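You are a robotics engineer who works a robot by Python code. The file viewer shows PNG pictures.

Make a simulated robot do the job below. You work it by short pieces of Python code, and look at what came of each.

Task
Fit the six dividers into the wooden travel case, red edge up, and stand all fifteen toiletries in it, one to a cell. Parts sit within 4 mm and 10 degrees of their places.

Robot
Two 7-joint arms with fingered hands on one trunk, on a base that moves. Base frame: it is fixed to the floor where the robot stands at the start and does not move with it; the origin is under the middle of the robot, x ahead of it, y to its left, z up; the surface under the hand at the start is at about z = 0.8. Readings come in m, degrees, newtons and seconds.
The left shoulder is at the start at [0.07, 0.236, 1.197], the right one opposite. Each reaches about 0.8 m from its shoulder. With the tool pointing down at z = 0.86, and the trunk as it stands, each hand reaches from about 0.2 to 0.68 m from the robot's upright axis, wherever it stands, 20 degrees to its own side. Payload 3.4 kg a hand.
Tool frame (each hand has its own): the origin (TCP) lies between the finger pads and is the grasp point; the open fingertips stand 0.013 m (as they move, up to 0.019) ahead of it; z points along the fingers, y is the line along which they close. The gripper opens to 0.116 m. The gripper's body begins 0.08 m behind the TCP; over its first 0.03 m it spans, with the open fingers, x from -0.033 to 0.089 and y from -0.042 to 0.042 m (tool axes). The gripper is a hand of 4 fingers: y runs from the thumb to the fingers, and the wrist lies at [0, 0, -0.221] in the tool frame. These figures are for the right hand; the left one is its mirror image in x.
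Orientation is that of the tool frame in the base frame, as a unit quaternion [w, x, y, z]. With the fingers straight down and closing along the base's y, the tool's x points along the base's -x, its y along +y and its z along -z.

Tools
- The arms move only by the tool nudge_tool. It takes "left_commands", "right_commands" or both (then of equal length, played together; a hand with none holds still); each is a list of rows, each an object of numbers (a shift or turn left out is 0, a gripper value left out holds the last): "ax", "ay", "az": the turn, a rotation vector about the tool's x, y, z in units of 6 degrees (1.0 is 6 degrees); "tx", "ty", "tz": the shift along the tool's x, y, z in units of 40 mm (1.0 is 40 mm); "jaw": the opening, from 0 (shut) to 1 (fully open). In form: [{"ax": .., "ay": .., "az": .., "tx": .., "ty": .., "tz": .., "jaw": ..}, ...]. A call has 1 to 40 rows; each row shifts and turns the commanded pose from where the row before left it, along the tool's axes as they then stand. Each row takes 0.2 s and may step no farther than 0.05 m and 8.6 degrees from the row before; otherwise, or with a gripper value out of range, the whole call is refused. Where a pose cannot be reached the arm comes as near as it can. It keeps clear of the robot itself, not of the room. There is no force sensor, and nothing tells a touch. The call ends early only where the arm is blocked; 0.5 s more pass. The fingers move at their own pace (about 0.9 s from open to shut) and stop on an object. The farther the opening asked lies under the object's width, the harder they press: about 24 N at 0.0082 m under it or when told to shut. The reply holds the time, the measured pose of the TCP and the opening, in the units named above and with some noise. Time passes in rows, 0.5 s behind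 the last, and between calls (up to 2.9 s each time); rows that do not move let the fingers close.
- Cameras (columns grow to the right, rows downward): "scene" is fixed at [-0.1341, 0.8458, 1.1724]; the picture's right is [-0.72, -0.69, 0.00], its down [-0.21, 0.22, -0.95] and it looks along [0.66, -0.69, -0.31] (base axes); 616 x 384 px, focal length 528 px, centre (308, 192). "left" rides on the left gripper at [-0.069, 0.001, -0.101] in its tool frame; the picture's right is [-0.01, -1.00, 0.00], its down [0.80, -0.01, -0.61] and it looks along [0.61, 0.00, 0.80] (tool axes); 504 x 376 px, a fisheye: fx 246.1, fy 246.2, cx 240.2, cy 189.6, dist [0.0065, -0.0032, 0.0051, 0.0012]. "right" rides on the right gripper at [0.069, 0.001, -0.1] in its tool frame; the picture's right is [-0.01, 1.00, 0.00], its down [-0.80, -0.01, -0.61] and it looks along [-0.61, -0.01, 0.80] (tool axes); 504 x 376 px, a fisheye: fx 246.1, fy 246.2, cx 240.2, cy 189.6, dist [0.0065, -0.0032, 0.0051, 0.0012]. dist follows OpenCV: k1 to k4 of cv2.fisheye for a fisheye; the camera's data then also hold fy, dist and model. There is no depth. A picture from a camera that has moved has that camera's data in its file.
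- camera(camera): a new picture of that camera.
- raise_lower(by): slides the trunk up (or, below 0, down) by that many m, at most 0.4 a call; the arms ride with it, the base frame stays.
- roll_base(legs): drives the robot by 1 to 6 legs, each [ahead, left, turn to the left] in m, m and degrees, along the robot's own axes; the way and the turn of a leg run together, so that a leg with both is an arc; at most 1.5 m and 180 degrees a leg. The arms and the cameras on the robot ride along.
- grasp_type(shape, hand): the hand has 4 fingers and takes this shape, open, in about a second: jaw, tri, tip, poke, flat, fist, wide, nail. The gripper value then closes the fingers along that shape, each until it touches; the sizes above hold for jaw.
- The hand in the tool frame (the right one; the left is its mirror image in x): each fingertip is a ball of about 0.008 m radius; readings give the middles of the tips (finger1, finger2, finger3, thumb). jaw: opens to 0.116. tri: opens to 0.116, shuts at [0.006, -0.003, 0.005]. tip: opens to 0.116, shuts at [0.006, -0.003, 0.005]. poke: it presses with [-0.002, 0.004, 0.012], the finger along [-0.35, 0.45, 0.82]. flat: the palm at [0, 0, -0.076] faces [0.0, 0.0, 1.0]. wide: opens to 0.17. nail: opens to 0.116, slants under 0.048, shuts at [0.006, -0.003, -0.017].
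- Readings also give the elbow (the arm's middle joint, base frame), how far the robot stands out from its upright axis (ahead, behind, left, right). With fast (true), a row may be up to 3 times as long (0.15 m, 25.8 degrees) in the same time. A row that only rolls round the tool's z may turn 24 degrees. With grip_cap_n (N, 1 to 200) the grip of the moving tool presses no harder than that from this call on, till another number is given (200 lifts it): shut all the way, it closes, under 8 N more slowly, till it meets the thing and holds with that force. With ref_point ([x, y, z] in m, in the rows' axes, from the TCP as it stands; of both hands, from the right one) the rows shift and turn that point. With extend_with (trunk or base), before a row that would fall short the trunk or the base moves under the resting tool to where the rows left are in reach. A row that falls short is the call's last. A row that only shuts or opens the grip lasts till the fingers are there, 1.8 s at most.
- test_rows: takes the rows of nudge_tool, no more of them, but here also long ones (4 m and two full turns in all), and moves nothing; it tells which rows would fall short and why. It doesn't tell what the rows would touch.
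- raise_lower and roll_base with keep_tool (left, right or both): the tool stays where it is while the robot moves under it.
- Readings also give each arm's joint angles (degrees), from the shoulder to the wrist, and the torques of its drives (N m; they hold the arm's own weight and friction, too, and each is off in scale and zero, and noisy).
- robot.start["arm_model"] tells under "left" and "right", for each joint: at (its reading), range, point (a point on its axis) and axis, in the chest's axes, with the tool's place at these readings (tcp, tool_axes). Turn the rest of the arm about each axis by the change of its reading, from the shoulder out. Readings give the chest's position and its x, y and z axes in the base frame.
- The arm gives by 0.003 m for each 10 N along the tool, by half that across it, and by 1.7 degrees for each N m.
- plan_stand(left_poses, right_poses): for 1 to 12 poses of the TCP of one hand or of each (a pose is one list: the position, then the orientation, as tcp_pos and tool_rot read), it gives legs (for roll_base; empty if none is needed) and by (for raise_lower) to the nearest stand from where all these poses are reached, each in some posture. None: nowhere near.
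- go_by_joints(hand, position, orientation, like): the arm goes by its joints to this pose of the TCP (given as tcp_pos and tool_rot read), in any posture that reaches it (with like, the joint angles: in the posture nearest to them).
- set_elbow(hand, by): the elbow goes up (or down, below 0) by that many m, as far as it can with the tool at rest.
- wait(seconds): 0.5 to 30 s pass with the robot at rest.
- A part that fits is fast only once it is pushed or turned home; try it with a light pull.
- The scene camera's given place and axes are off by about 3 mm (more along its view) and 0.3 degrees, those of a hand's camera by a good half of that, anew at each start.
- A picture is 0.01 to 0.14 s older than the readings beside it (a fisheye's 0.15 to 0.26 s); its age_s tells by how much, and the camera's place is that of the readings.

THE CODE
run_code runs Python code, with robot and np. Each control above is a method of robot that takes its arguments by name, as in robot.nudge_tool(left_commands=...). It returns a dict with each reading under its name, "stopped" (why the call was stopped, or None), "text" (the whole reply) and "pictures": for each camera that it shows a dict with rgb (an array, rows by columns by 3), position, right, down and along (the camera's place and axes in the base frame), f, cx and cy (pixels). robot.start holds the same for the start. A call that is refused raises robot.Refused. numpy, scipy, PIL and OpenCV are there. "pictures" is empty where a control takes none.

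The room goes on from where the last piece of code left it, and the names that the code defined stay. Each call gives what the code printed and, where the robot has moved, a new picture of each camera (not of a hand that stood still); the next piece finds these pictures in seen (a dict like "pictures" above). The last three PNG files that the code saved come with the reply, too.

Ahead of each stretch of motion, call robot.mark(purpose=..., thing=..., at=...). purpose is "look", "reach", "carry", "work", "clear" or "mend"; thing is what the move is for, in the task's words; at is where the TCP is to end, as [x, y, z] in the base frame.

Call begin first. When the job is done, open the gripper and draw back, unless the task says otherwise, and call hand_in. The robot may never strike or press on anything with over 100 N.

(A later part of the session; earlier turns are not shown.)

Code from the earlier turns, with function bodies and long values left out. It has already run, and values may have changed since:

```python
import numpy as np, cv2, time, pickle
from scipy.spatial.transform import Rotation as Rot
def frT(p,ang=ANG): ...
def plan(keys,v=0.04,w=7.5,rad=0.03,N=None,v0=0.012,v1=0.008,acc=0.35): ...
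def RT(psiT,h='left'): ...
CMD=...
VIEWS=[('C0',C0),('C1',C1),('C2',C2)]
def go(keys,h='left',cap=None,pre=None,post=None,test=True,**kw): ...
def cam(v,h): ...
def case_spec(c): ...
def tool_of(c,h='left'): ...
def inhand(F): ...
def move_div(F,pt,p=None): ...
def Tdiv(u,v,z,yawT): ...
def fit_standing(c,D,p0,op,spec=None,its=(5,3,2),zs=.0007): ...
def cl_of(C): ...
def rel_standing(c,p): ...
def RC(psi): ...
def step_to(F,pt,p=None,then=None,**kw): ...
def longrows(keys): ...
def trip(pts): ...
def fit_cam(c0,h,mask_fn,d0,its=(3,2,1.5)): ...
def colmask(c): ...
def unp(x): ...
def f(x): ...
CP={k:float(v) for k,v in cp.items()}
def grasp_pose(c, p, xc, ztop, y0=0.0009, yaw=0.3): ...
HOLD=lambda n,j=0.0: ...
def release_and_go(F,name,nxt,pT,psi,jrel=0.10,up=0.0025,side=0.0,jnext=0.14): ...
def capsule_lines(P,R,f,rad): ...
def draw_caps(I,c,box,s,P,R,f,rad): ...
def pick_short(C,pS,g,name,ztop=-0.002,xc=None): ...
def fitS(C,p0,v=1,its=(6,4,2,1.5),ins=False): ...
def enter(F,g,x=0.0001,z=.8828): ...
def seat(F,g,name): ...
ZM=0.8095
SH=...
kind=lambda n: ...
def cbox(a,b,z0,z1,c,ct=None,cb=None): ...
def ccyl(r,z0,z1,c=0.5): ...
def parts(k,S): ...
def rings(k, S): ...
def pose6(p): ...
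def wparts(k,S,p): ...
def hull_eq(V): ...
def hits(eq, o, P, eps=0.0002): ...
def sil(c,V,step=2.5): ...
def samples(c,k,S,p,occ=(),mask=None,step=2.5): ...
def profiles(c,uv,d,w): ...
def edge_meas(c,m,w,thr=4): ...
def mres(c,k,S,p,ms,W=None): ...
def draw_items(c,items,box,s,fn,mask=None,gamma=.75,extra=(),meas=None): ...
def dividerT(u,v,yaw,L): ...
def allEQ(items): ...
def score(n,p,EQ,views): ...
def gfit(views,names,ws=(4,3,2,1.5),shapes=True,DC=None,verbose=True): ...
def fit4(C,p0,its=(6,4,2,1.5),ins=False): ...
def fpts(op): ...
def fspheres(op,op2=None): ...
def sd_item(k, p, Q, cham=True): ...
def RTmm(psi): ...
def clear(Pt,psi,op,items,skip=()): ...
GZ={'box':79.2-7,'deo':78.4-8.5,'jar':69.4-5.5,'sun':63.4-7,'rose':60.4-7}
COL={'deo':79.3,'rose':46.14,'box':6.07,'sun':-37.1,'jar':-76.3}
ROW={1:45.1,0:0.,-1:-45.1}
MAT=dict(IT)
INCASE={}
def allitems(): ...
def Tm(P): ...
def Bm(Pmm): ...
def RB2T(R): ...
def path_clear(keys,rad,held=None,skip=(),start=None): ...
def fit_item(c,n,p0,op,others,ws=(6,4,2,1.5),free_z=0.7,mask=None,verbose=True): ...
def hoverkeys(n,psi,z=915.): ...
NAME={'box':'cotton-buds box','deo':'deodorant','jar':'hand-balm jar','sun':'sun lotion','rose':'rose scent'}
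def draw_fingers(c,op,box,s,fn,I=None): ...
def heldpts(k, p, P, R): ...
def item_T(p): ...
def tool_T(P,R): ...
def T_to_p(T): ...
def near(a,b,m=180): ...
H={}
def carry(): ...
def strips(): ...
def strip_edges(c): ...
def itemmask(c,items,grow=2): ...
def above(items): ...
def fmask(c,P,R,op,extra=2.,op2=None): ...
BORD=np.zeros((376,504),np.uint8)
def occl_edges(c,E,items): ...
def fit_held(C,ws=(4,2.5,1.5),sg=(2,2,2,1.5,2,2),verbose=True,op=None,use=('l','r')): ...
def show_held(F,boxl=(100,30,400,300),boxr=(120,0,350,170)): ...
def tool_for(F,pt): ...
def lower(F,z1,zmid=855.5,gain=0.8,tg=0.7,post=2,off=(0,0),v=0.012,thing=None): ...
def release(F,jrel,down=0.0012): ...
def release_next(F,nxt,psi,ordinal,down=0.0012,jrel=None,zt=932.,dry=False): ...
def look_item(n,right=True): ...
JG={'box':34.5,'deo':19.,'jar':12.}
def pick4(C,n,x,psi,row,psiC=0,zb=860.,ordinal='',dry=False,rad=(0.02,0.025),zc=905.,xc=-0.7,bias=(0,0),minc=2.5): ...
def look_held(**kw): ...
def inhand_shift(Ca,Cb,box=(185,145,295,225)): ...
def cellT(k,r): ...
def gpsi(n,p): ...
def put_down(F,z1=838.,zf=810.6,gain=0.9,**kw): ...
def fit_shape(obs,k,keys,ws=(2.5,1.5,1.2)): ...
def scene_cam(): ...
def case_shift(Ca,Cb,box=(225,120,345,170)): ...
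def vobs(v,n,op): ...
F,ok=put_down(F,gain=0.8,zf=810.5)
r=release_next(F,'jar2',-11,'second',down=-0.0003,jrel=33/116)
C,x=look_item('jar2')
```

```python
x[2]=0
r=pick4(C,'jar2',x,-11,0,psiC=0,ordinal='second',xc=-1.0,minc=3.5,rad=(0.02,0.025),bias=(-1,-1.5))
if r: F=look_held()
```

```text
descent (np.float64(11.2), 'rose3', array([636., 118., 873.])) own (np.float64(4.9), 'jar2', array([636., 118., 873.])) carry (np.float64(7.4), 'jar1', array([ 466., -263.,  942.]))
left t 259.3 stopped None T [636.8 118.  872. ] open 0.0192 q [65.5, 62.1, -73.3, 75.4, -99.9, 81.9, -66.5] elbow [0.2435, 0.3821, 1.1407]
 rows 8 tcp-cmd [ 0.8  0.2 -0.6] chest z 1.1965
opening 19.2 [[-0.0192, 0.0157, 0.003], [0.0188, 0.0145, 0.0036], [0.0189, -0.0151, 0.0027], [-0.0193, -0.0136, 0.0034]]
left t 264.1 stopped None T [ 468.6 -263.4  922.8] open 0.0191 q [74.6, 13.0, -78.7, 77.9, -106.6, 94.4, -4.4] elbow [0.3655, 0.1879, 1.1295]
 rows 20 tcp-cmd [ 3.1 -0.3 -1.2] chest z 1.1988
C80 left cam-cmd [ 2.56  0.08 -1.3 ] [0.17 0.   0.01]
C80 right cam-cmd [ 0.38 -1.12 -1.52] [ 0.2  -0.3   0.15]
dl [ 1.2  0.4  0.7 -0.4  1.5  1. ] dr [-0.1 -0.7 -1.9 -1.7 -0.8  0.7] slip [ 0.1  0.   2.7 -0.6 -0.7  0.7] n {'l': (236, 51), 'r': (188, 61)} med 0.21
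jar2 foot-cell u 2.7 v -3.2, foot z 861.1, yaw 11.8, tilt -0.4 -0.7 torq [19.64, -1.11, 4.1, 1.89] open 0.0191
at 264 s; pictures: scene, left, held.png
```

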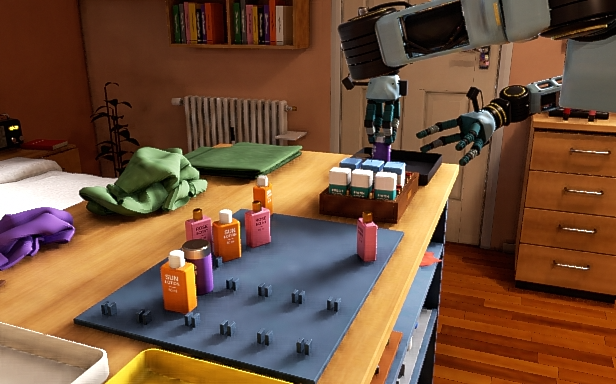

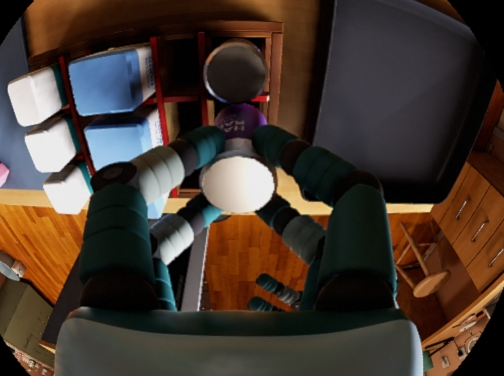

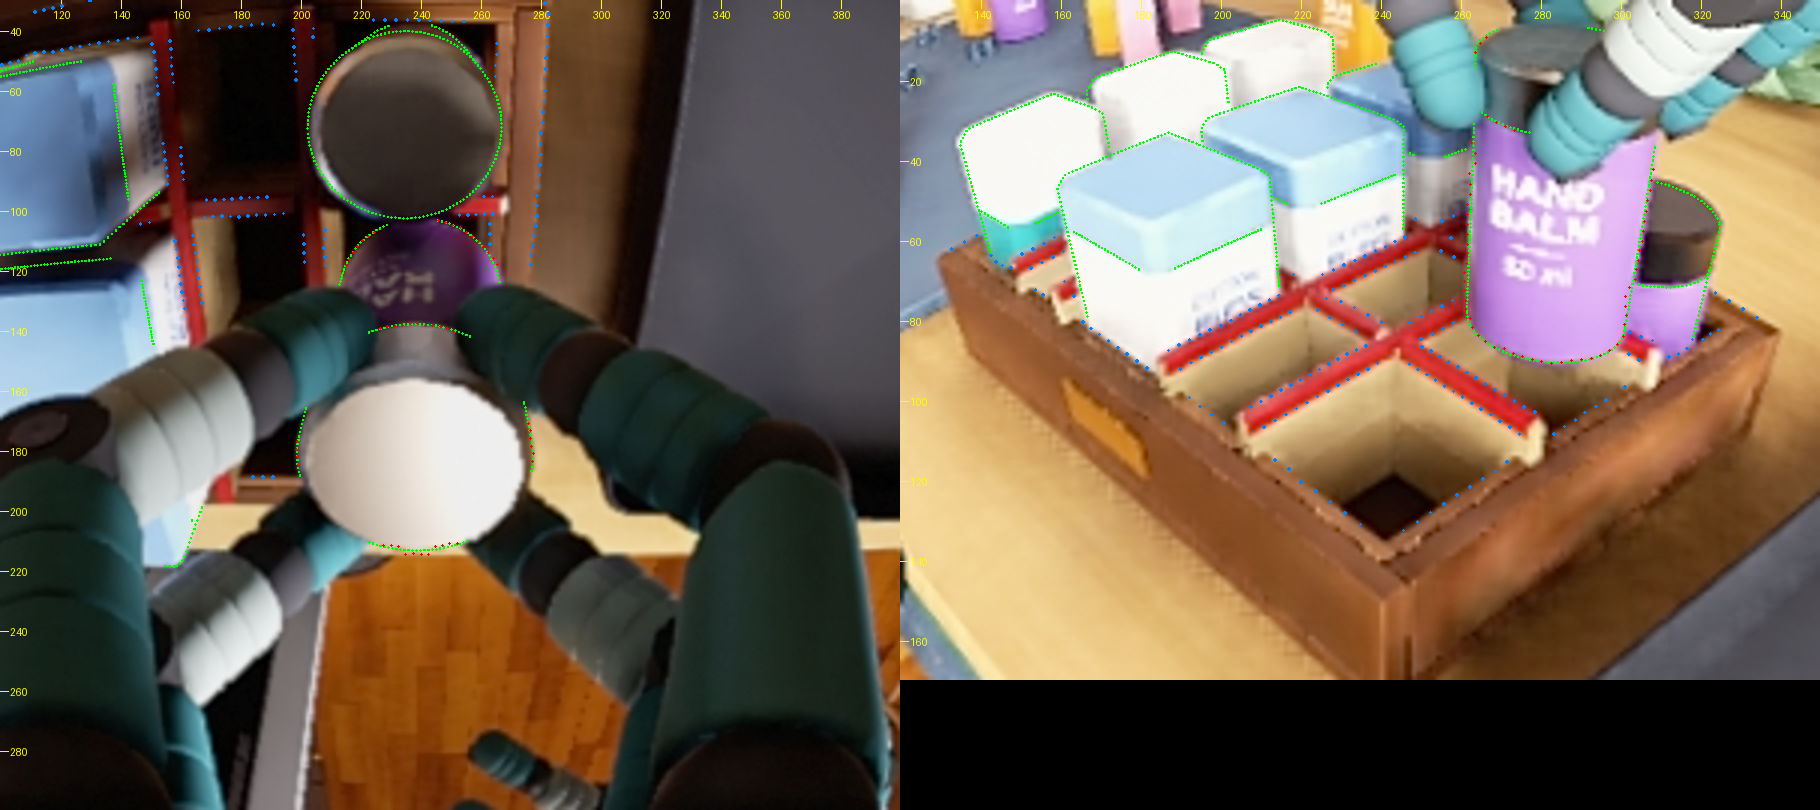

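```python
def offs(F):
    ce=cellT(kind(H['n']),H['row']); return np.hypot(F['p'][0]-ce[0],F['p'][1]-ce[1])
def place(F,zf=810.5,**kw):
    if offs(F)>2.4:
        lower(F,857.5,zmid=857.5,gain=0.9,post=2); H['G']=F['G']; F=look_held(sg=(1,1,1.5,1,1,1))
        if offs(F)>2.4: return F,False
    return put_down(F,gain=0.8,zf=zf,**kw)
F,ok=place(F); print(ok)
```

```text
left t 264.9 stopped None T [ 465.  -260.5  918.4] open 0.0191 q [74.1, 13.3, -78.8, 78.2, -106.3, 94.4, -4.4] elbow [0.3669, 0.1896, 1.1297]
 rows 4 tcp-cmd [-0.5  1.3 -0.4] chest z 1.1988
C81 left cam-cmd [ 0.45  2.3  -0.13] [0.26 0.07 0.07]
C81 right cam-cmd [ 0.44 -1.25 -1.53] [ 0.2  -0.3   0.15]
dl [1.4 0.2 0.6 3.3 0.6 2. ] dr [-0.3 -1.  -2.2 -2.8 -0.7  0.7] slip [ 0.1 -0.1  0.7 -0.2  0.1  0.2] n {'l': (239, 52), 'r': (183, 59)} med 0.23
jar2 foot-cell u 0.7 v 0.4, foot z 857.5, yaw 12.0, tilt -0.2 -0.3 torq [18.6, -1.52, 3.92, 1.48] open 0.0191
left t 266.2 stopped None T [ 466.2 -260.   898.6] open 0.0188 q [72.6, 13.0, -80.0, 77.0, -107.4, 92.4, -5.1] elbow [0.3646, 0.1893, 1.1249]
 rows 6 tcp-cmd [0.7 1.5 0.1] chest z 1.1988
C82 left cam-cmd [1.8  2.02 1.26] [ 0.08 -0.05 -0.01]
C82 right cam-cmd [ 0.44 -1.26 -1.53] [ 0.19 -0.3   0.15]
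dl [ 0.7  1.6 -0.2 -0.   3.3  1.5] dr [-0.3 -0.6 -1.8 -1.1 -0.3  0.4] slip [-0.2 -0.1 -1.3  0.4  0.   0.1] n {'l': (207, 35), 'r': (180, 33)} med 0.2
jar2 foot-cell u 0.6 v 1.0, foot z 839.1, yaw 12.1, tilt 0.2 -0.0 torq [18.66, -1.22, 3.91, 1.91] open 0.0188
left t 268.3 stopped None T [ 464.8 -260.7  872.3] open 0.0184 q [70.4, 12.4, -81.6, 75.1, -109.1, 89.4, -5.8] elbow [0.3601, 0.1829, 1.1109]
 rows 7 tcp-cmd [-1.   0.4 -0. ] chest z 1.1988
C83 left cam-cmd [-0.86  0.08  0.43] [ 0.19  0.06 -0.01]
C83 right cam-cmd [ 0.3  -1.11 -1.53] [ 0.18 -0.31  0.15]
dl [ 0.6 -0.1  0.3  1.3  0.6  1.9] dr [-0.4 -0.8 -2.6 -2.4  0.4  0.1] slip [-0.  -0.3 -0.6 -0.  -0.  -0. ] n {'l': (217, 29), 'r': (149, 12)} med 0.18
jar2 foot-cell u -0.2 v -0.6, foot z 811.3, yaw 12.0, tilt -0.2 -0.2 torq [17.49, -1.31, 3.44, 1.68] open 0.0184
True
at 268 s; pictures: scene, left, held.png
```

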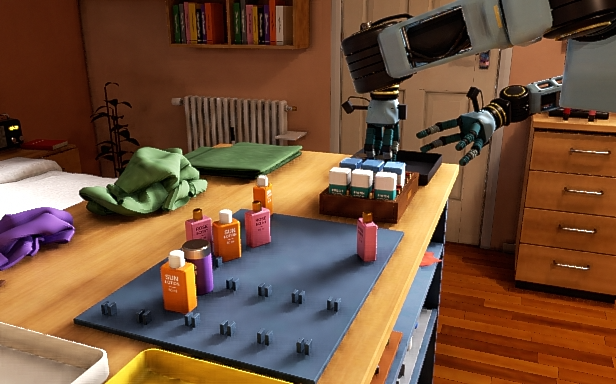

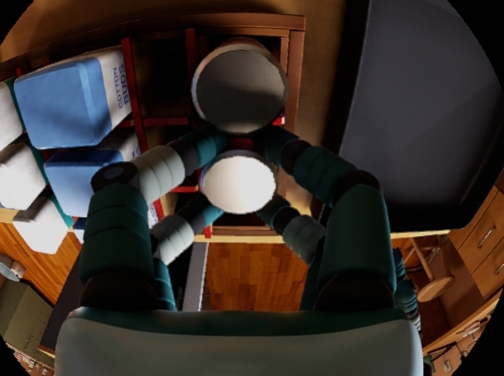

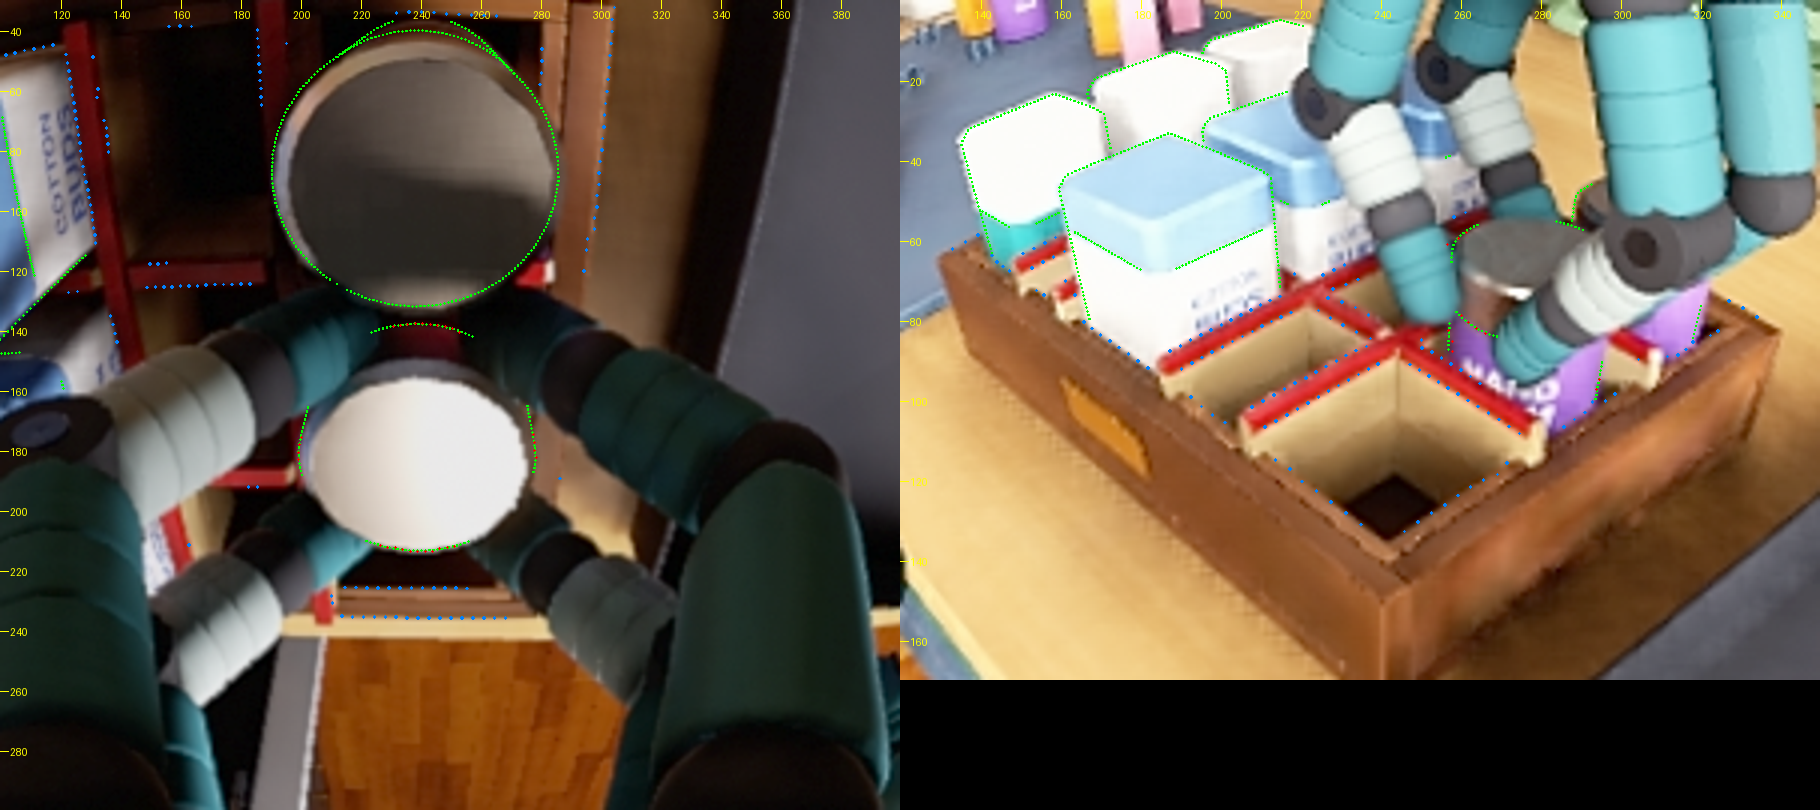

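```python
r=release_next(F,'jar3',88,'third',down=0.0002,jrel=33/116)
C,x=look_item('jar3')
```

```text
path (np.float64(9.4), 'jar1', array([ 465., -262.,  872.])) (np.float64(2.4), 'jar2', array([ 465., -262.,  883.]))
left t 269.5 stopped None T [ 465.5 -260.9  870.7] open 0.0344 q [70.3, 12.3, -81.7, 74.9, -109.1, 89.2, -5.8] elbow [0.3577, 0.1837, 1.1064]
 rows 2 tcp-cmd [ 0.6  0.8 -1.5] chest z 1.1988
left t 274.8 stopped None T [581.9 286.  914.6] open 0.0381 q [56.6, 88.3, -66.5, 83.4, -89.5, 80.0, 15.0] elbow [0.1366, 0.4259, 1.1891]
 rows 22 tcp-cmd [-1.9  3.3 -0.4] chest z 1.1978
C84 left cam-cmd [-0.99  1.74 -1.32] [-0.23  0.13  0.22]
C84 right cam-cmd [0.47 2.75 0.25] [ 0.1  -0.25  0.18]
jar3 fit [583.8 282.   -4.2  -0. ] was [583.8 282.8  -4.5] n 108 med 0.22
at 275 s; pictures: scene, left, item.png
```

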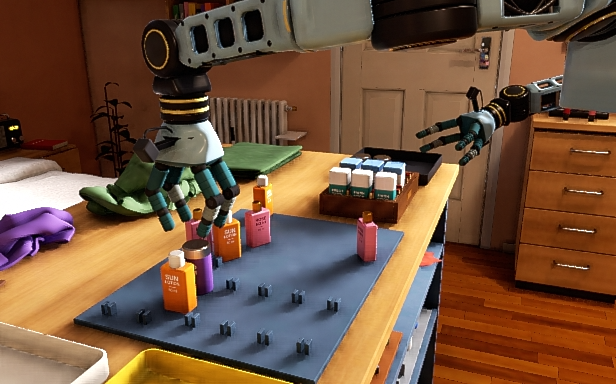

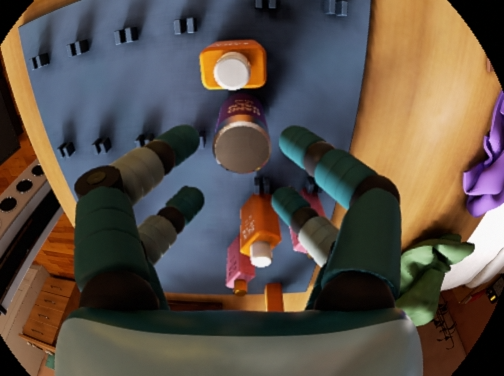

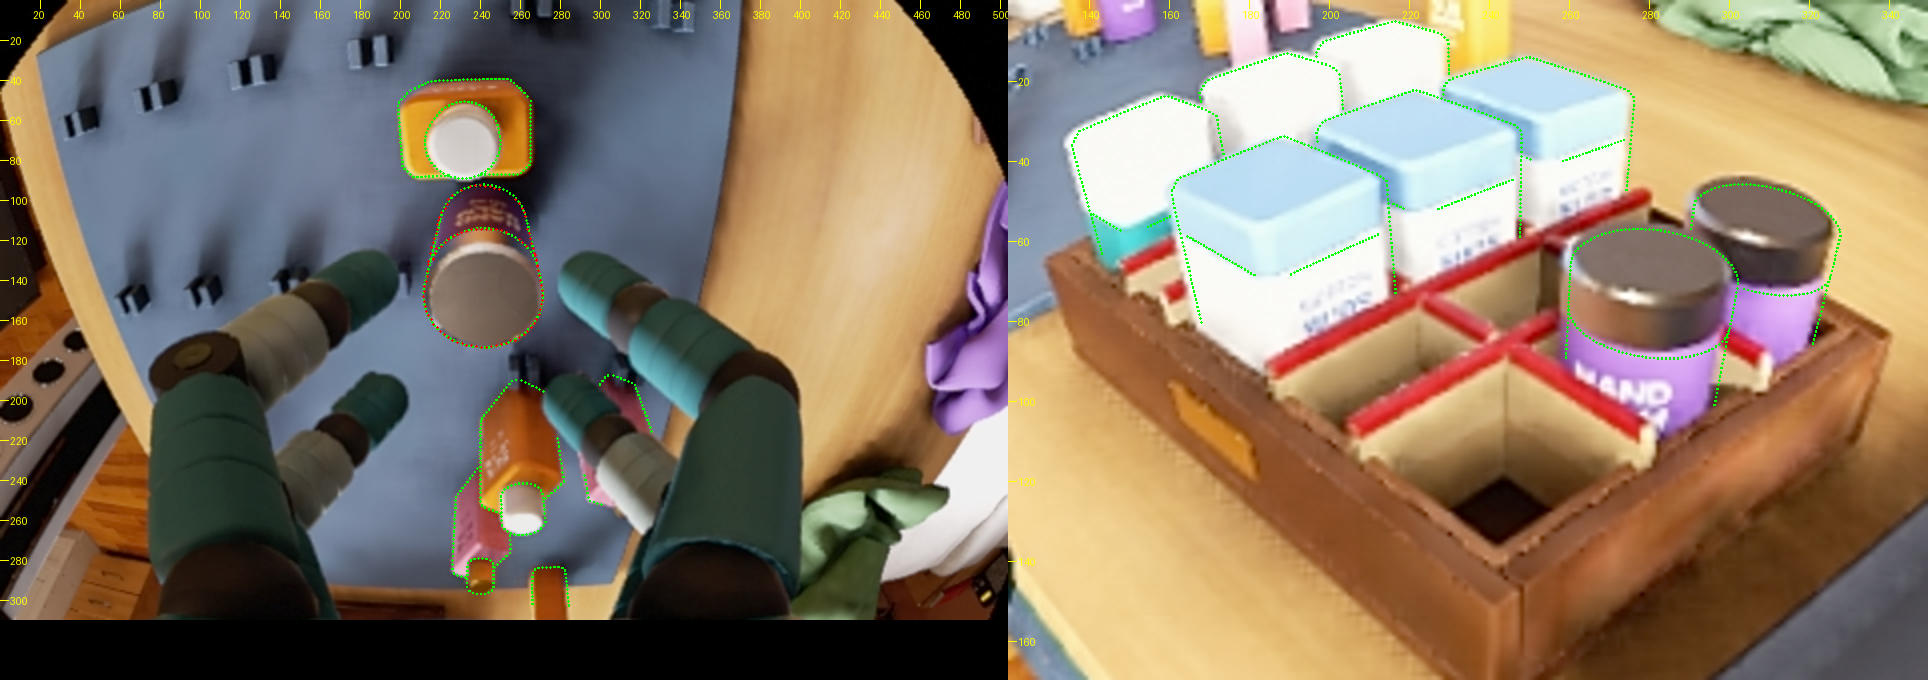

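```python
x[2]=0
r=pick4(C,'jar3',x,88,-1,psiC=0,ordinal='third',xc=-1.0,minc=3.5,rad=(0.02,0.025),bias=(-2,0))
if r: F=look_held()
```

```text
descent (np.float64(11.8), 'sun3', array([584., 281., 873.])) own (np.float64(4.9), 'jar3', array([584., 281., 873.])) carry (np.float64(8.4), 'jar2', array([ 419., -262.,  924.]))
left t 277.7 stopped None T [583.9 281.6 873.5] open 0.0193 q [53.1, 85.6, -68.7, 81.6, -90.8, 74.3, 15.3] elbow [0.1439, 0.4239, 1.1783]
 rows 7 tcp-cmd [-0.4  0.6  0. ] chest z 1.1978
opening 19.3 [[-0.0188, 0.015, 0.0045], [0.0197, 0.015, 0.0033], [0.0191, -0.0153, 0.0038], [-0.0186, -0.0159, 0.0031]]
left t 283.4 stopped None T [ 416.9 -263.4  921.6] open 0.0188 q [73.7, 13.9, -79.9, 88.6, -106.5, 95.7, 5.0] elbow [0.3663, 0.193, 1.1273]
 rows 24 tcp-cmd [-2.5 -1.1 -2.4] chest z 1.1958
C85 left cam-cmd [-1.94 -1.05 -2.36] [ 0.15 -0.21 -0.2 ]
C85 right cam-cmd [-0.73  0.73 -0.28] [ 0.23 -0.32  0.  ]
dl [ 1.2  0.6  0.3 -0.4  2.2 -1.2] dr [ 2.1  0.6 -0.7 -1.1 -1.8 -0. ] slip [0.  0.3 1.2 0.4 0.  0.3] n {'l': (290, 55), 'r': (107, 73)} med 0.26
jar3 foot-cell u -2.6 v -2.5, foot z 859.0, yaw -87.8, tilt 0.2 -0.6 torq [17.7, -1.25, 4.24, 1.94] open 0.0188
at 283 s; pictures: scene, left, held.png
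```

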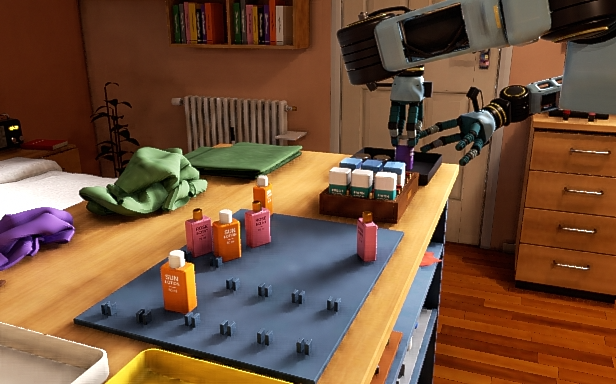

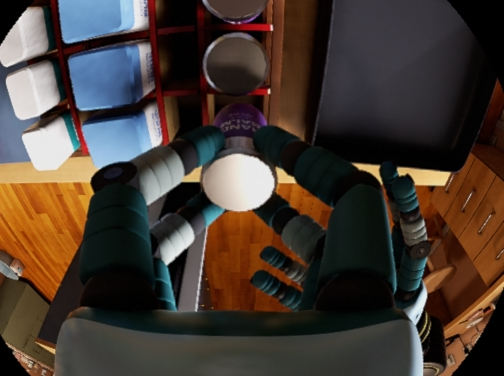

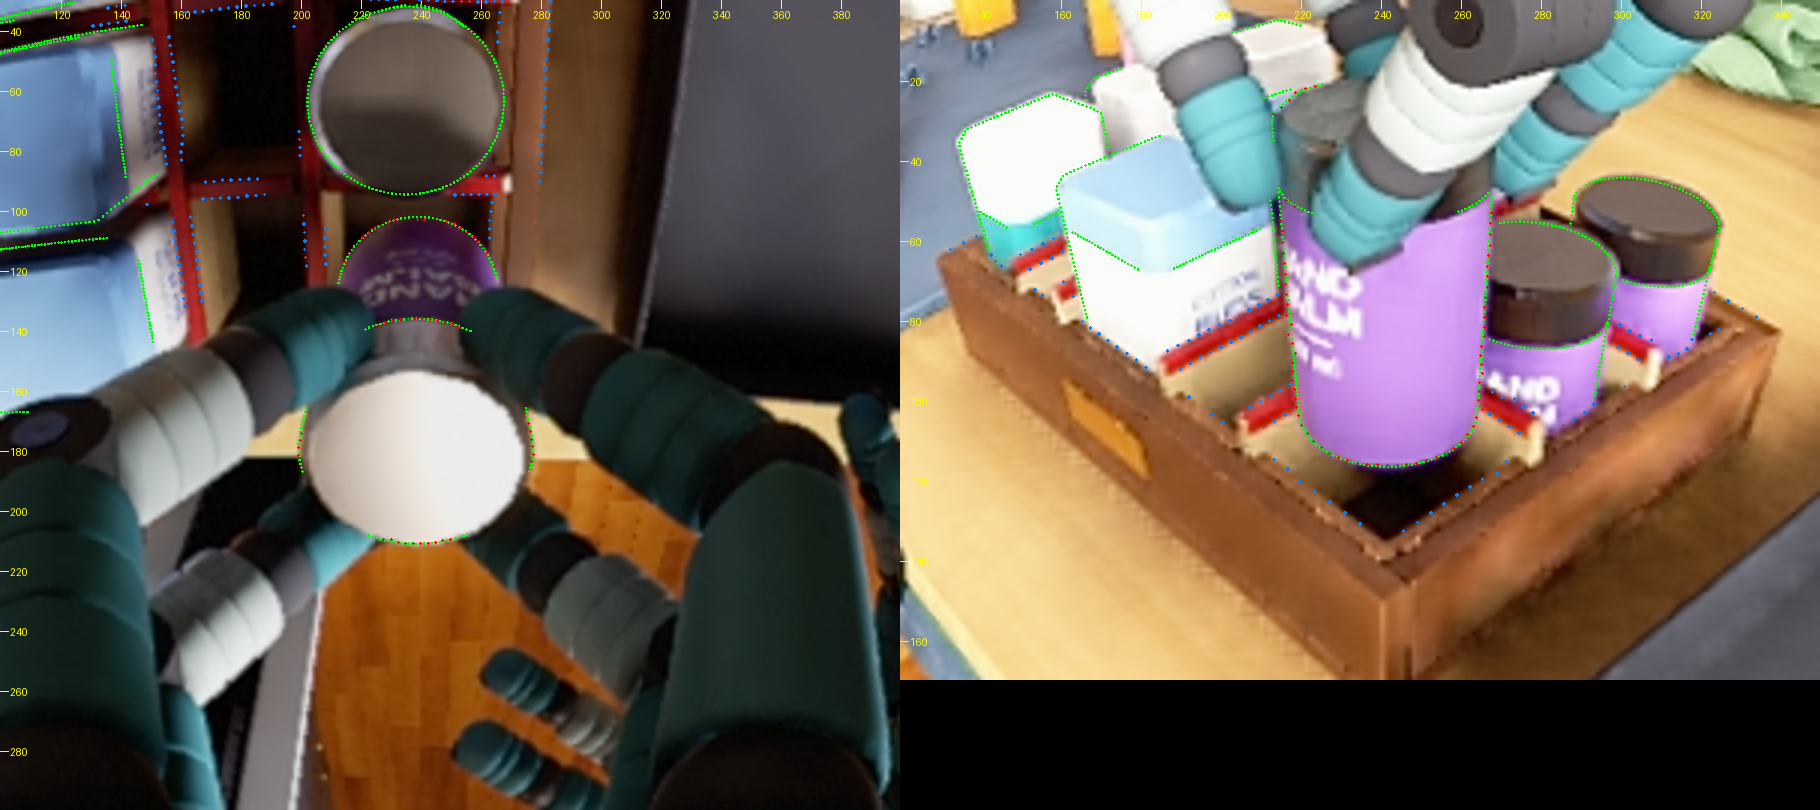

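```python
F,ok=place(F); print(ok)
```

```text
left t 284.3 stopped None T [ 420.5 -259.2  921.6] open 0.0188 q [73.5, 14.5, -79.7, 88.4, -106.1, 95.4, 4.2] elbow [0.3633, 0.1991, 1.1212]
 rows 4 tcp-cmd [0.9 3.2 1.3] chest z 1.1958
C86 left cam-cmd [1.42 1.72 0.22] [ 0.12  0.03 -0.26]
C86 right cam-cmd [-0.66  0.61 -0.28] [ 0.23 -0.32 -0.01]
dl [-0.2  0.6  0.7 -0.4  4.2 -3.5] dr [ 1.6  0.3 -0.8 -1.6 -0.5 -0.6] slip [ 0.1  0.   0.1  0.  -0.1  0. ] n {'l': (280, 53), 'r': (112, 69)} med 0.26
jar3 foot-cell u 0.2 v 1.1, foot z 857.6, yaw -87.7, tilt -0.0 -0.2 torq [18.45, -2.23, 4.11, 1.52] open 0.0188
left t 286.2 stopped None T [ 421.4 -259.7  900.7] open 0.0185 q [71.9, 14.5, -81.1, 87.3, -107.6, 93.3, 3.5] elbow [0.3593, 0.1946, 1.1172]
 rows 6 tcp-cmd [ 1.3  2.1 -0.1] chest z 1.1958
C87 left cam-cmd [ 1.88  1.34 -0.16] [ 0.03 -0.08 -0.29]
C87 right cam-cmd [-0.73  0.74 -0.28] [ 0.23 -0.32 -0.01]
dl [-0.   0.4  0.4  0.7  2.8 -1.9] dr [ 1.7  0.7 -1.6 -2.5 -0.5 -0.2] slip [ 0.1 -0.1 -0.2  0.1  0.2 -0. ] n {'l': (214, 36), 'r': (107, 47)} med 0.23
jar3 foot-cell u 1.6 v 1.3, foot z 837.5, yaw -87.9, tilt 0.2 -0.2 torq [18.47, -1.7, 4.12, 1.85] open 0.0185
left t 288.1 stopped None T [ 419.7 -260.7  873.1] open 0.0186 q [69.6, 14.1, -82.8, 85.7, -109.2, 90.4, 2.7] elbow [0.3584, 0.1946, 1.103]
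 rows 6 tcp-cmd [-0.9  0.8 -0.4] chest z 1.1958
C88 left cam-cmd [-0.45  1.03  1.69] [ 0.04  0.42 -0.14]
C88 right cam-cmd [-0.73  0.72 -0.29] [ 0.22 -0.32 -0.01]
dl [ 0.7  0.1  1.7  1.   1.6 -2.2] dr [ 1.5  0.8 -1.5 -1.8 -0.1 -0. ] slip [ 0.3 -0.3 -0.3 -0.   0.   0. ] n {'l': (218, 23), 'r': (77, 16)} med 0.28
jar3 foot-cell u -1.5 v 0.3, foot z 810.8, yaw -87.8, tilt -0.1 0.3 torq [17.49, -1.64, 3.88, 1.89] open 0.0186
True
at 288 s; pictures: scene, left, held.png
```

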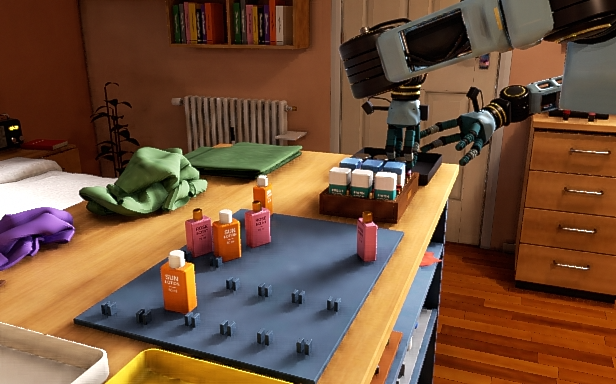

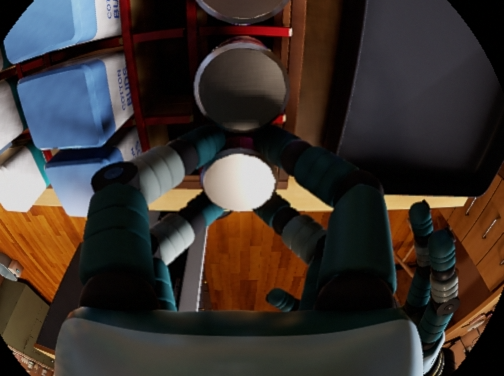

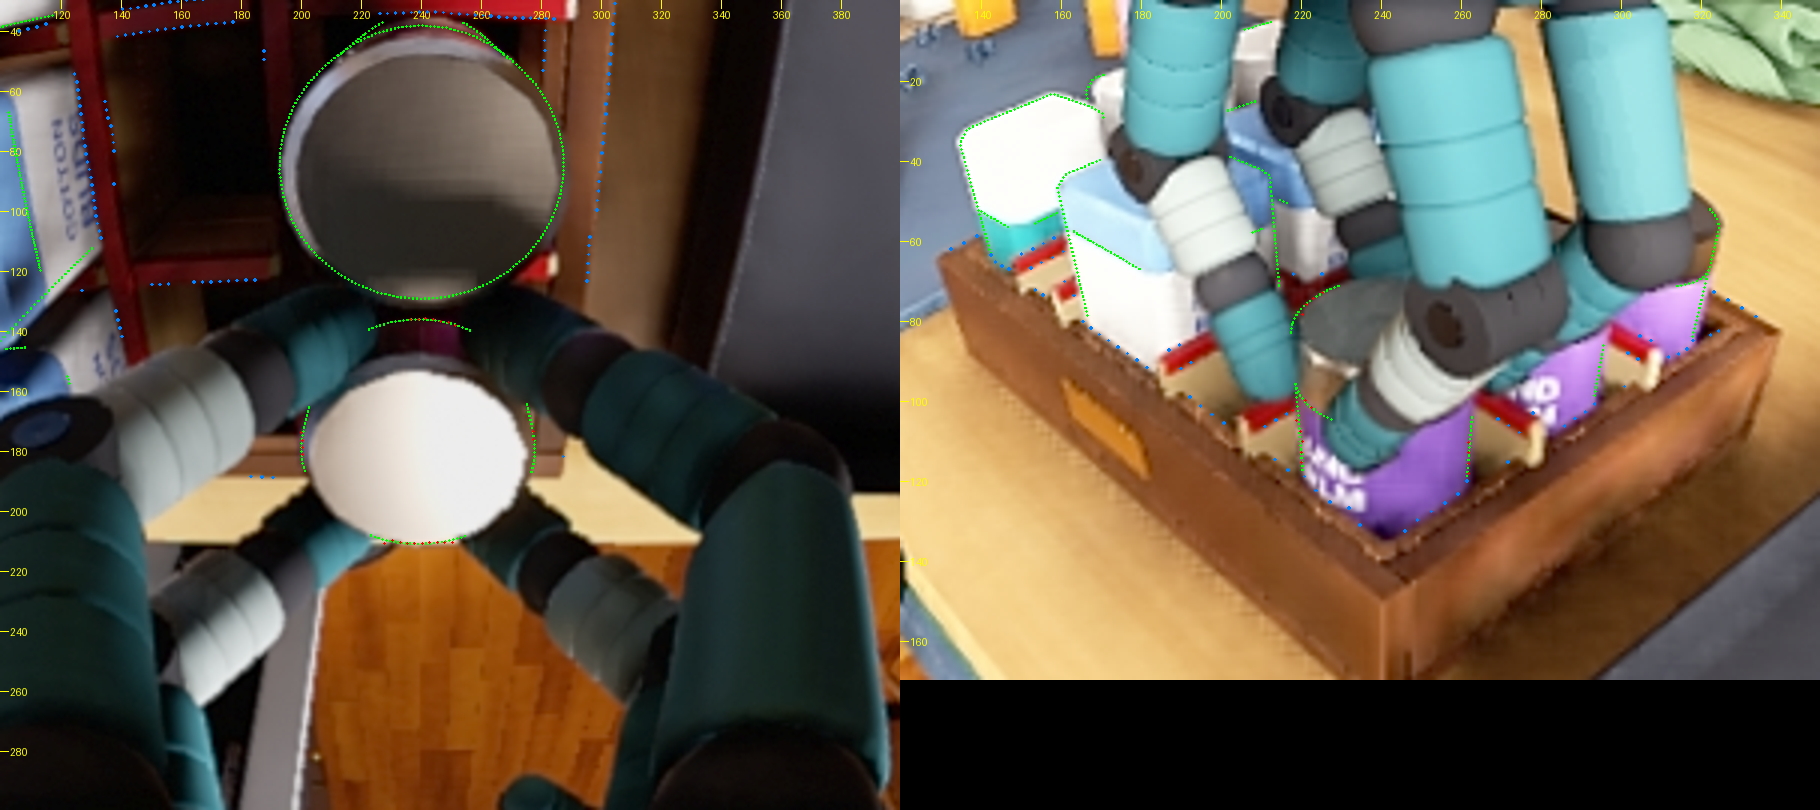

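```python
def Ry(t): return Rot.from_euler('y',t,degrees=True).as_matrix()
PIN=np.array([-19,0.5,4.3])
def pinch_pose(pos,psi,th):   # pos: pinch point (table mm)
    R=RT(psi)@Ry(th); return Bm(pos)-R@PIN/1e3,R
def clear2(P,R,op_near,op_far,items,skip=()):
    Q,Rr=fspheres(op_far,op_near); Q=Q@RB2T(R).T+Tm(P); out=[]
    for nm,sel in (('far',slice(0,42)),('near',slice(42,84))):
        out.append(min((round(float((sd_item(kind(n),p,Q[sel])-Rr[sel]).min()),1),n) for n,p in items.items() if n not in skip))
    return out
FULL={k+str(r+1):cellT(k,r)[:3]+[0.7] for k in COL for r in ROW}
for k,gzs in (('rose',(70,71)),('sun',(73,))):
  for gz in gzs:
    for ps in (90,-90):
        for th in (15,20,25,30,35,40):
            p=FULL[k+'1']; P,R=pinch_pose((p[0],p[1],ZM*1e3+0.9+gz),ps+CP['yaw'],th); d=2*SH[k]['r']
            print(k,gz,ps,th,clear2(P,R,d-3,0,FULL,[k+'1']),clear2(P,R,d+8,d+8,FULL,[k+'1']))
print(robot.start['arm_model']['left'].keys() if isinstance(robot.start['arm_model']['left'],dict) else robot.start['arm_model']['left'])
```

```text
rose 70 90 15 [(-7.1, 'box1'), (7.2, 'deo1')] [(-7.0, 'box1'), (3.6, 'rose2')]
rose 70 90 20 [(-4.0, 'box1'), (6.4, 'deo1')] [(-4.3, 'box1'), (3.6, 'rose2')]
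rose 70 90 25 [(-0.9, 'box1'), (5.4, 'deo2')] [(-1.4, 'box1'), (3.7, 'rose2')]
rose 70 90 30 [(2.0, 'box1'), (3.8, 'deo2')] [(1.4, 'box1'), (3.1, 'deo2')]
rose 70 90 35 [(4.8, 'box1'), (2.1, 'deo2')] [(4.2, 'box1'), (1.8, 'deo2')]
rose 70 90 40 [(7.4, 'box1'), (0.5, 'deo2')] [(6.8, 'box1'), (0.2, 'deo0')]
rose 70 -90 15 [(-6.8, 'deo1'), (6.6, 'box1')] [(-6.3, 'deo1'), (3.6, 'rose0')]
rose 70 -90 20 [(-3.6, 'deo1'), (5.8, 'box0')] [(-3.7, 'deo1'), (3.6, 'rose0')]
rose 70 -90 25 [(-0.6, 'deo1'), (4.5, 'box0')] [(-0.8, 'deo1'), (3.7, 'rose0')]
rose 70 -90 30 [(2.4, 'deo1'), (2.9, 'box0')] [(2.0, 'deo1'), (2.4, 'box0')]
rose 70 -90 35 [(5.1, 'deo1'), (1.3, 'box0')] [(4.7, 'deo1'), (1.1, 'box0')]
rose 70 -90 40 [(7.8, 'deo1'), (-0.4, 'box0')] [(7.3, 'deo1'), (-0.5, 'box0')]
rose 71 90 15 [(-6.1, 'box1'), (7.4, 'deo1')] [(-6.2, 'box1'), (4.2, 'rose2')]
rose 71 90 20 [(-3.0, 'box1'), (6.7, 'deo1')] [(-3.4, 'box1'), (4.2, 'rose2')]
rose 71 90 25 [(0.1, 'box1'), (5.8, 'deo1')] [(-0.5, 'box1'), (4.2, 'rose2')]
rose 71 90 30 [(3.0, 'box1'), (4.5, 'deo2')] [(2.4, 'box1'), (3.7, 'deo2')]
rose 71 90 35 [(5.8, 'box1'), (2.9, 'deo2')] [(5.2, 'box1'), (2.3, 'deo2')]
rose 71 90 40 [(8.4, 'box1'), (1.2, 'deo2')] [(7.8, 'box1'), (1.0, 'deo0')]
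rose 71 -90 15 [(-5.8, 'deo1'), (6.8, 'box1')] [(-5.5, 'deo1'), (4.2, 'rose0')]
rose 71 -90 20 [(-2.6, 'deo1'), (6.0, 'box1')] [(-2.8, 'deo1'), (4.2, 'rose0')]
rose 71 -90 25 [(0.4, 'deo1'), (5.0, 'box0')] [(0.1, 'deo1'), (4.2, 'rose0')]
rose 71 -90 30 [(3.4, 'deo1'), (3.7, 'box0')] [(3.0, 'deo1'), (3.0, 'box0')]
rose 71 -90 35 [(6.1, 'deo1'), (2.0, 'box0')] [(5.7, 'deo1'), (1.6, 'box0')]
rose 71 -90 40 [(8.8, 'deo1'), (0.4, 'box0')] [(8.3, 'deo1'), (0.3, 'box0')]
sun 73 90 15 [(7.0, 'jar1'), (4.1, 'sun2')] [(6.2, 'jar1'), (0.2, 'sun2')]
sun 73 90 20 [(10.2, 'jar1'), (4.1, 'sun2')] [(9.4, 'jar1'), (0.2, 'sun2')]
sun 73 90 25 [(13.2, 'jar1'), (4.1, 'sun2')] [(12.5, 'jar1'), (0.2, 'sun2')]
sun 73 90 30 [(16.2, 'jar1'), (4.1, 'sun2')] [(15.5, 'jar1'), (0.2, 'sun2')]
sun 73 90 35 [(18.9, 'jar1'), (4.1, 'sun2')] [(18.4, 'jar1'), (0.2, 'sun2')]
sun 73 90 40 [(21.6, 'jar1'), (3.7, 'box0')] [(21.1, 'jar1'), (0.3, 'sun2')]
sun 73 -90 15 [(-4.1, 'box1'), (4.1, 'sun0')] [(-3.3, 'box1'), (0.2, 'sun0')]
sun 73 -90 20 [(-1.0, 'box1'), (4.1, 'sun0')] [(-0.6, 'box1'), (0.2, 'sun0')]
sun 73 -90 25 [(2.1, 'box1'), (4.1, 'sun0')] [(2.1, 'box1'), (0.2, 'sun0')]
sun 73 -90 30 [(5.0, 'box1'), (4.1, 'sun0')] [(4.9, 'box1'), (0.2, 'sun0')]
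sun 73 -90 35 [(7.8, 'box1'), (4.1, 'sun0')] [(7.6, 'box1'), (0.2, 'sun0')]
sun 73 -90 40 [(10.4, 'box1'), (4.1, 'sun0')] [(10.2, 'box1'), (0.3, 'sun0')]
dict_keys(['at', 'range', 'point', 'axis', 'slides', 'tcp', 'tool_axes'])
at 288 s; pictures: none, as the robot has not moved
```

```python
def vo(v,n,op,p=None):
    c_=cam(v,'left'); m=fmask(c_,*tool_of(c_),op)|BORD; x_,_=fit_item(c_,n,p or MAT[n],op,{},mask=m,ws=(4,3,2),free_z=.3); return (c_,m,x_,[])
cs=scene_cam(); VIEWS.append(('S2',{'scene':cs}))
def so(n):
    x_,_=fit_item(cs,n,MAT[n],0,MAT,mask=np.zeros((384,616),np.uint8),ws=(2,1.5),free_z=.3); return (cs,None,x_,[e for q,L in allEQ(MAT).items() if q!=n for e in L])
ob=[vo('C66','sun1',42.5),vo('C84','sun3',38),vo('C13','sun2',18),vo('C79','sun1',38),so('sun3')]
S,X,MS=fit_shape(ob,'sun',['a','b','H','hb','c','r']); SS=S
ob2=[vo('C70','rose1',42.5),vo('C13','rose2',18),vo('C61','rose3',42.5),vo('C79','rose3',38),so('rose1'),so('rose2')]
S,X2,MS2=fit_shape(ob2,'rose',['a','b','H','hb','c','r']); SR=S
SH['sun'].update(SS); SH['rose'].update(SR)
draw_items(ob[1][0],{'sun3':X[1]},(180,20,290,110),7,'a.png',meas=MS[1])
draw_items(ob2[2][0],{'rose3':X2[2]},(295,50,400,135),7,'b.png',meas=MS2[2])
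draw_items(cs,{'sun3':X[4],'rose1':X2[4],'rose2':X2[5]},(150,190,390,320),6,'c.png')
print(robot.start['arm_model']['left']['range'])
```

```text
sun1 fit [631.4 -11.2  91.1  -0. ] was [630.8  -9.7  91.4] n 121 med 0.36
sun3 fit [580.1 332.5   1.   -0. ] was [579.8 333.   -0.1] n 124 med 0.33
sun2 fit [600.3 178.6  57.8  -0.8] was [599.1 178.7  57.8] n 198 med 0.25
sun1 fit [631.7 -10.6  88.   -0. ] was [630.8  -9.7  91.4] n 109 med 0.38
sun3 fit [579.5 333.2  -0.3   0. ] was [579.8 333.   -0.1] n 78 med 0.28
{'a': 37.5, 'b': 25.7, 'H': 78.6, 'hb': 63.8, 'c': 3.5, 'r': 9.4} [[631.4 -11.2  91.1   0.1]
 [580.1 332.6   1.    0. ]
 [600.4 179.   57.7  -0.3]
 [631.7 -10.5  89.2  -0.2]
 [579.3 333.5   1.9   0.1]] 0.3
rose1 fit [397.4  93.  126.2   0. ] was [397.3  93.1 126.5] n 105 med 0.34
rose2 fit [579.9 114.1  62.2  -0.1] was [578.6 113.2  61.6] n 126 med 0.35
rose3 fit [649.5 181.   64.2  -0. ] was [648.2 180.9  63.5] n 109 med 0.29
rose3 fit [650.6 177.2  63.5  -0. ] was [648.2 180.9  63.5] n 59 med 0.32
rose1 fit [397.7  94.4 124.5  -0. ] was [397.3  93.1 126.5] n 56 med 0.36
rose2 fit [578.6 113.1  60.7   0. ] was [578.6 113.2  61.6] n 57 med 0.36
{'a': 38.1, 'b': 20.1, 'H': 74.3, 'hb': 59.1, 'c': 2.0, 'r': 7.4} [[397.1  93.1 126.9   0.2]
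 [579.3 112.2  62.2  -0.2]
 [649.  180.5  63.7  -0.1]
 [650.2 177.7  64.1  -0.1]
 [398.1  93.  122.4   0. ]
 [580.2 109.9  59.4   0. ]] 0.29
[[-66.0, 170.0], [-23.0, 147.0], [-147.0, 147.0], [2.0, 144.0], [-164.0, 164.0], [-115.0, 115.0], [-172.0, 172.0]]
at 288 s; pictures: a.png, b.png, c.png
```

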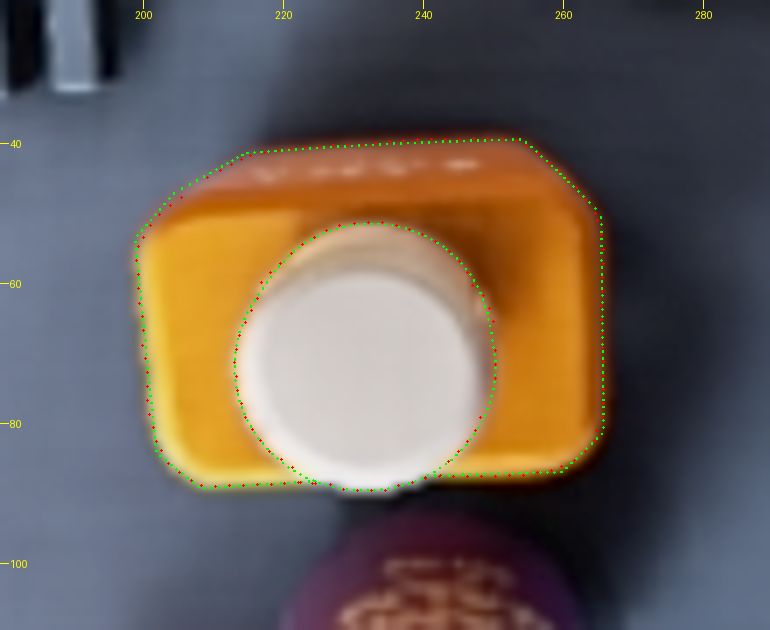

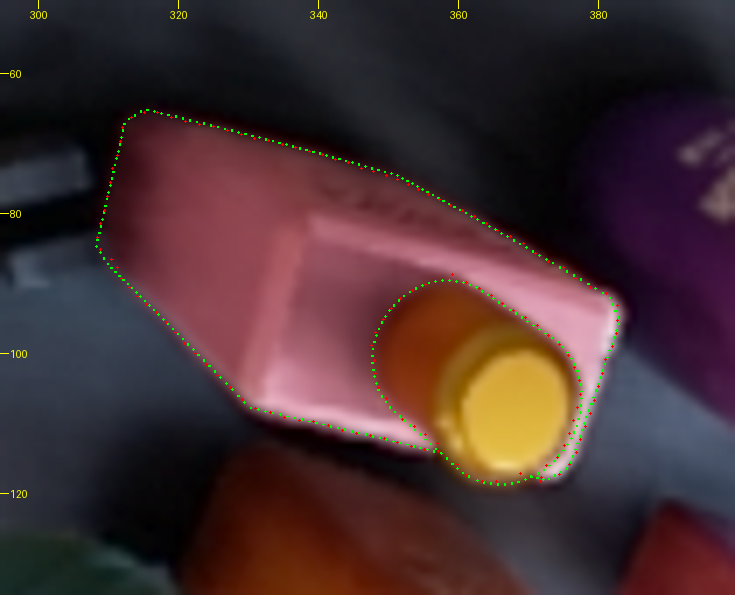

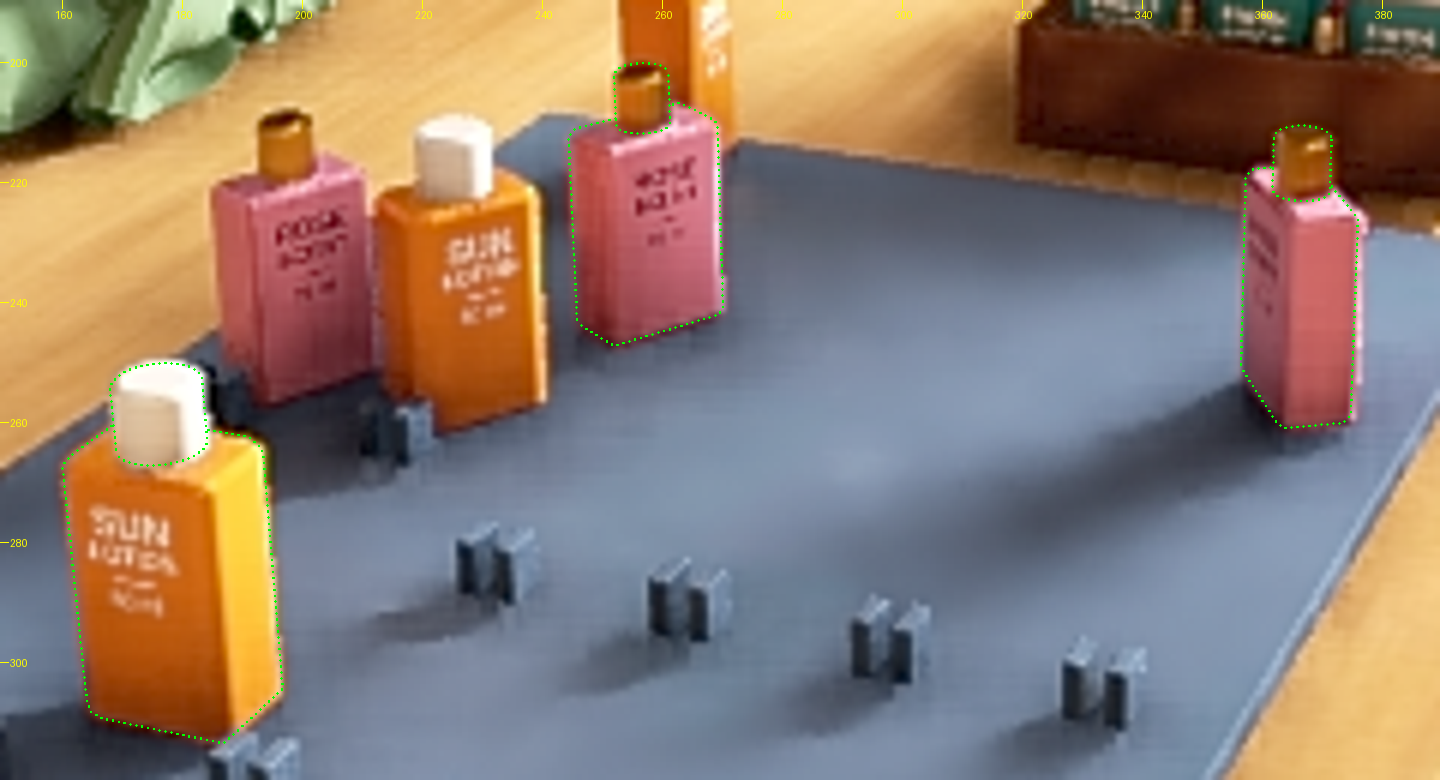

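```python
SH['rose'].update(a=37.9,b=19.9,H=74.9,hb=59.7); SH['sun'].update(H=78.8,c=3.3)
_fs=fspheres
def fspheres(op,op2=None):
    if isinstance(op,tuple): return _fs(op[0],op[1])
    return _fs(op,op2)
TH={'sun':17.,'rose':33.}; GZ['sun']=73.0; GZ['rose']=69.7
CAPD={'sun':18.8,'rose':14.8}
def hovercap(n,psi):
    k=kind(n); p=MAT[n]; P,R=pinch_pose((p[0],p[1],ZM*1e3+SH[k]['H']+19),psi,TH[k]); return P,R,(CAPD[k]+14)/116
def release_next_cap(F,nxt,psi,ordinal,down=0.0005,jrel=None,up=0.05,dry=False,side=(0,0)):
    k=kind(H['n']); Ph,Rh,j=hovercap(nxt,psi); P,R=F['P'],F['R']; sh=frT((side[0]/1e3,side[1]/1e3,0))
    keys=[(P+sh+[0,0,up],R,jrel),(Ph+[0,0,0.02],Rh,j),(Ph,Rh,j)]; rad=[0.022,0.018]
    INCASE[H['n']]=cellT(k,H['row']); print('path',path_clear(keys,rad,start=(P+sh,R,jrel),skip=[H['n']]),path_clear(keys,rad,start=(P+sh,R,jrel)))
    t=robot.test_rows(left_commands=plan([(P,R,jrel)]+keys,rad=rad))['text']
    if dry or 'every row is in reach' not in t: print(t); return
    CMD['left']=[P,R,H['jg']]; P1=P-[0,0,down]
    robot.mark(purpose='clear',thing=H['ordinal']+' '+NAME[k],at=(P+[0,0,0.045]).tolist())
    go([(P1,R,H['jg'])],N=1,post=[dict(jaw=jrel)])
    robot.mark(purpose='reach',thing=ordinal+' '+NAME[kind(nxt)],at=(Ph-[0,0,0.025]).tolist())
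    return go(keys,rad=rad,post=HOLD(2,j))
MAT['sun3']=[579.9,333.,0.7]
r=release_next_cap(F,'sun3',90.7,'first',down=0.0002,jrel=33/116,up=0.06)
if r: C,x=look_item('sun3')
```

```text
path (np.float64(10.2), 'jar2', array([ 419., -261.,  874.])) (np.float64(2.2), 'jar3', array([ 419., -261.,  874.]))
left t 289.5 stopped None T [ 419.7 -260.7  873. ] open 0.0343 q [69.6, 14.1, -82.8, 85.7, -109.2, 90.4, 2.7] elbow [0.3584, 0.1946, 1.103]
 rows 2 tcp-cmd [ 0.5  0.6 -0.6] chest z 1.1958
left t 295.3 stopped None T [580.7 314.8 917.3] open 0.0334 q [51.5, 90.3, -64.1, 68.4, -67.7, 78.5, -3.4] elbow [0.1288, 0.4273, 1.1901]
 rows 23 tcp-cmd [ 0.1 -1.3  0.3] chest z 1.1951
C90 left cam-cmd [ 0.81 -2.35  1.25] [-0.01 -0.38 -0.07]
C90 right cam-cmd [0.22 2.1  0.25] [ 0.1  -0.25  0.18]
sun3 fit [579.7 332.7   1.7  -1. ] was [579.9 333.    0.7] n 133 med 0.34
at 295 s; pictures: scene, left, item.png
```

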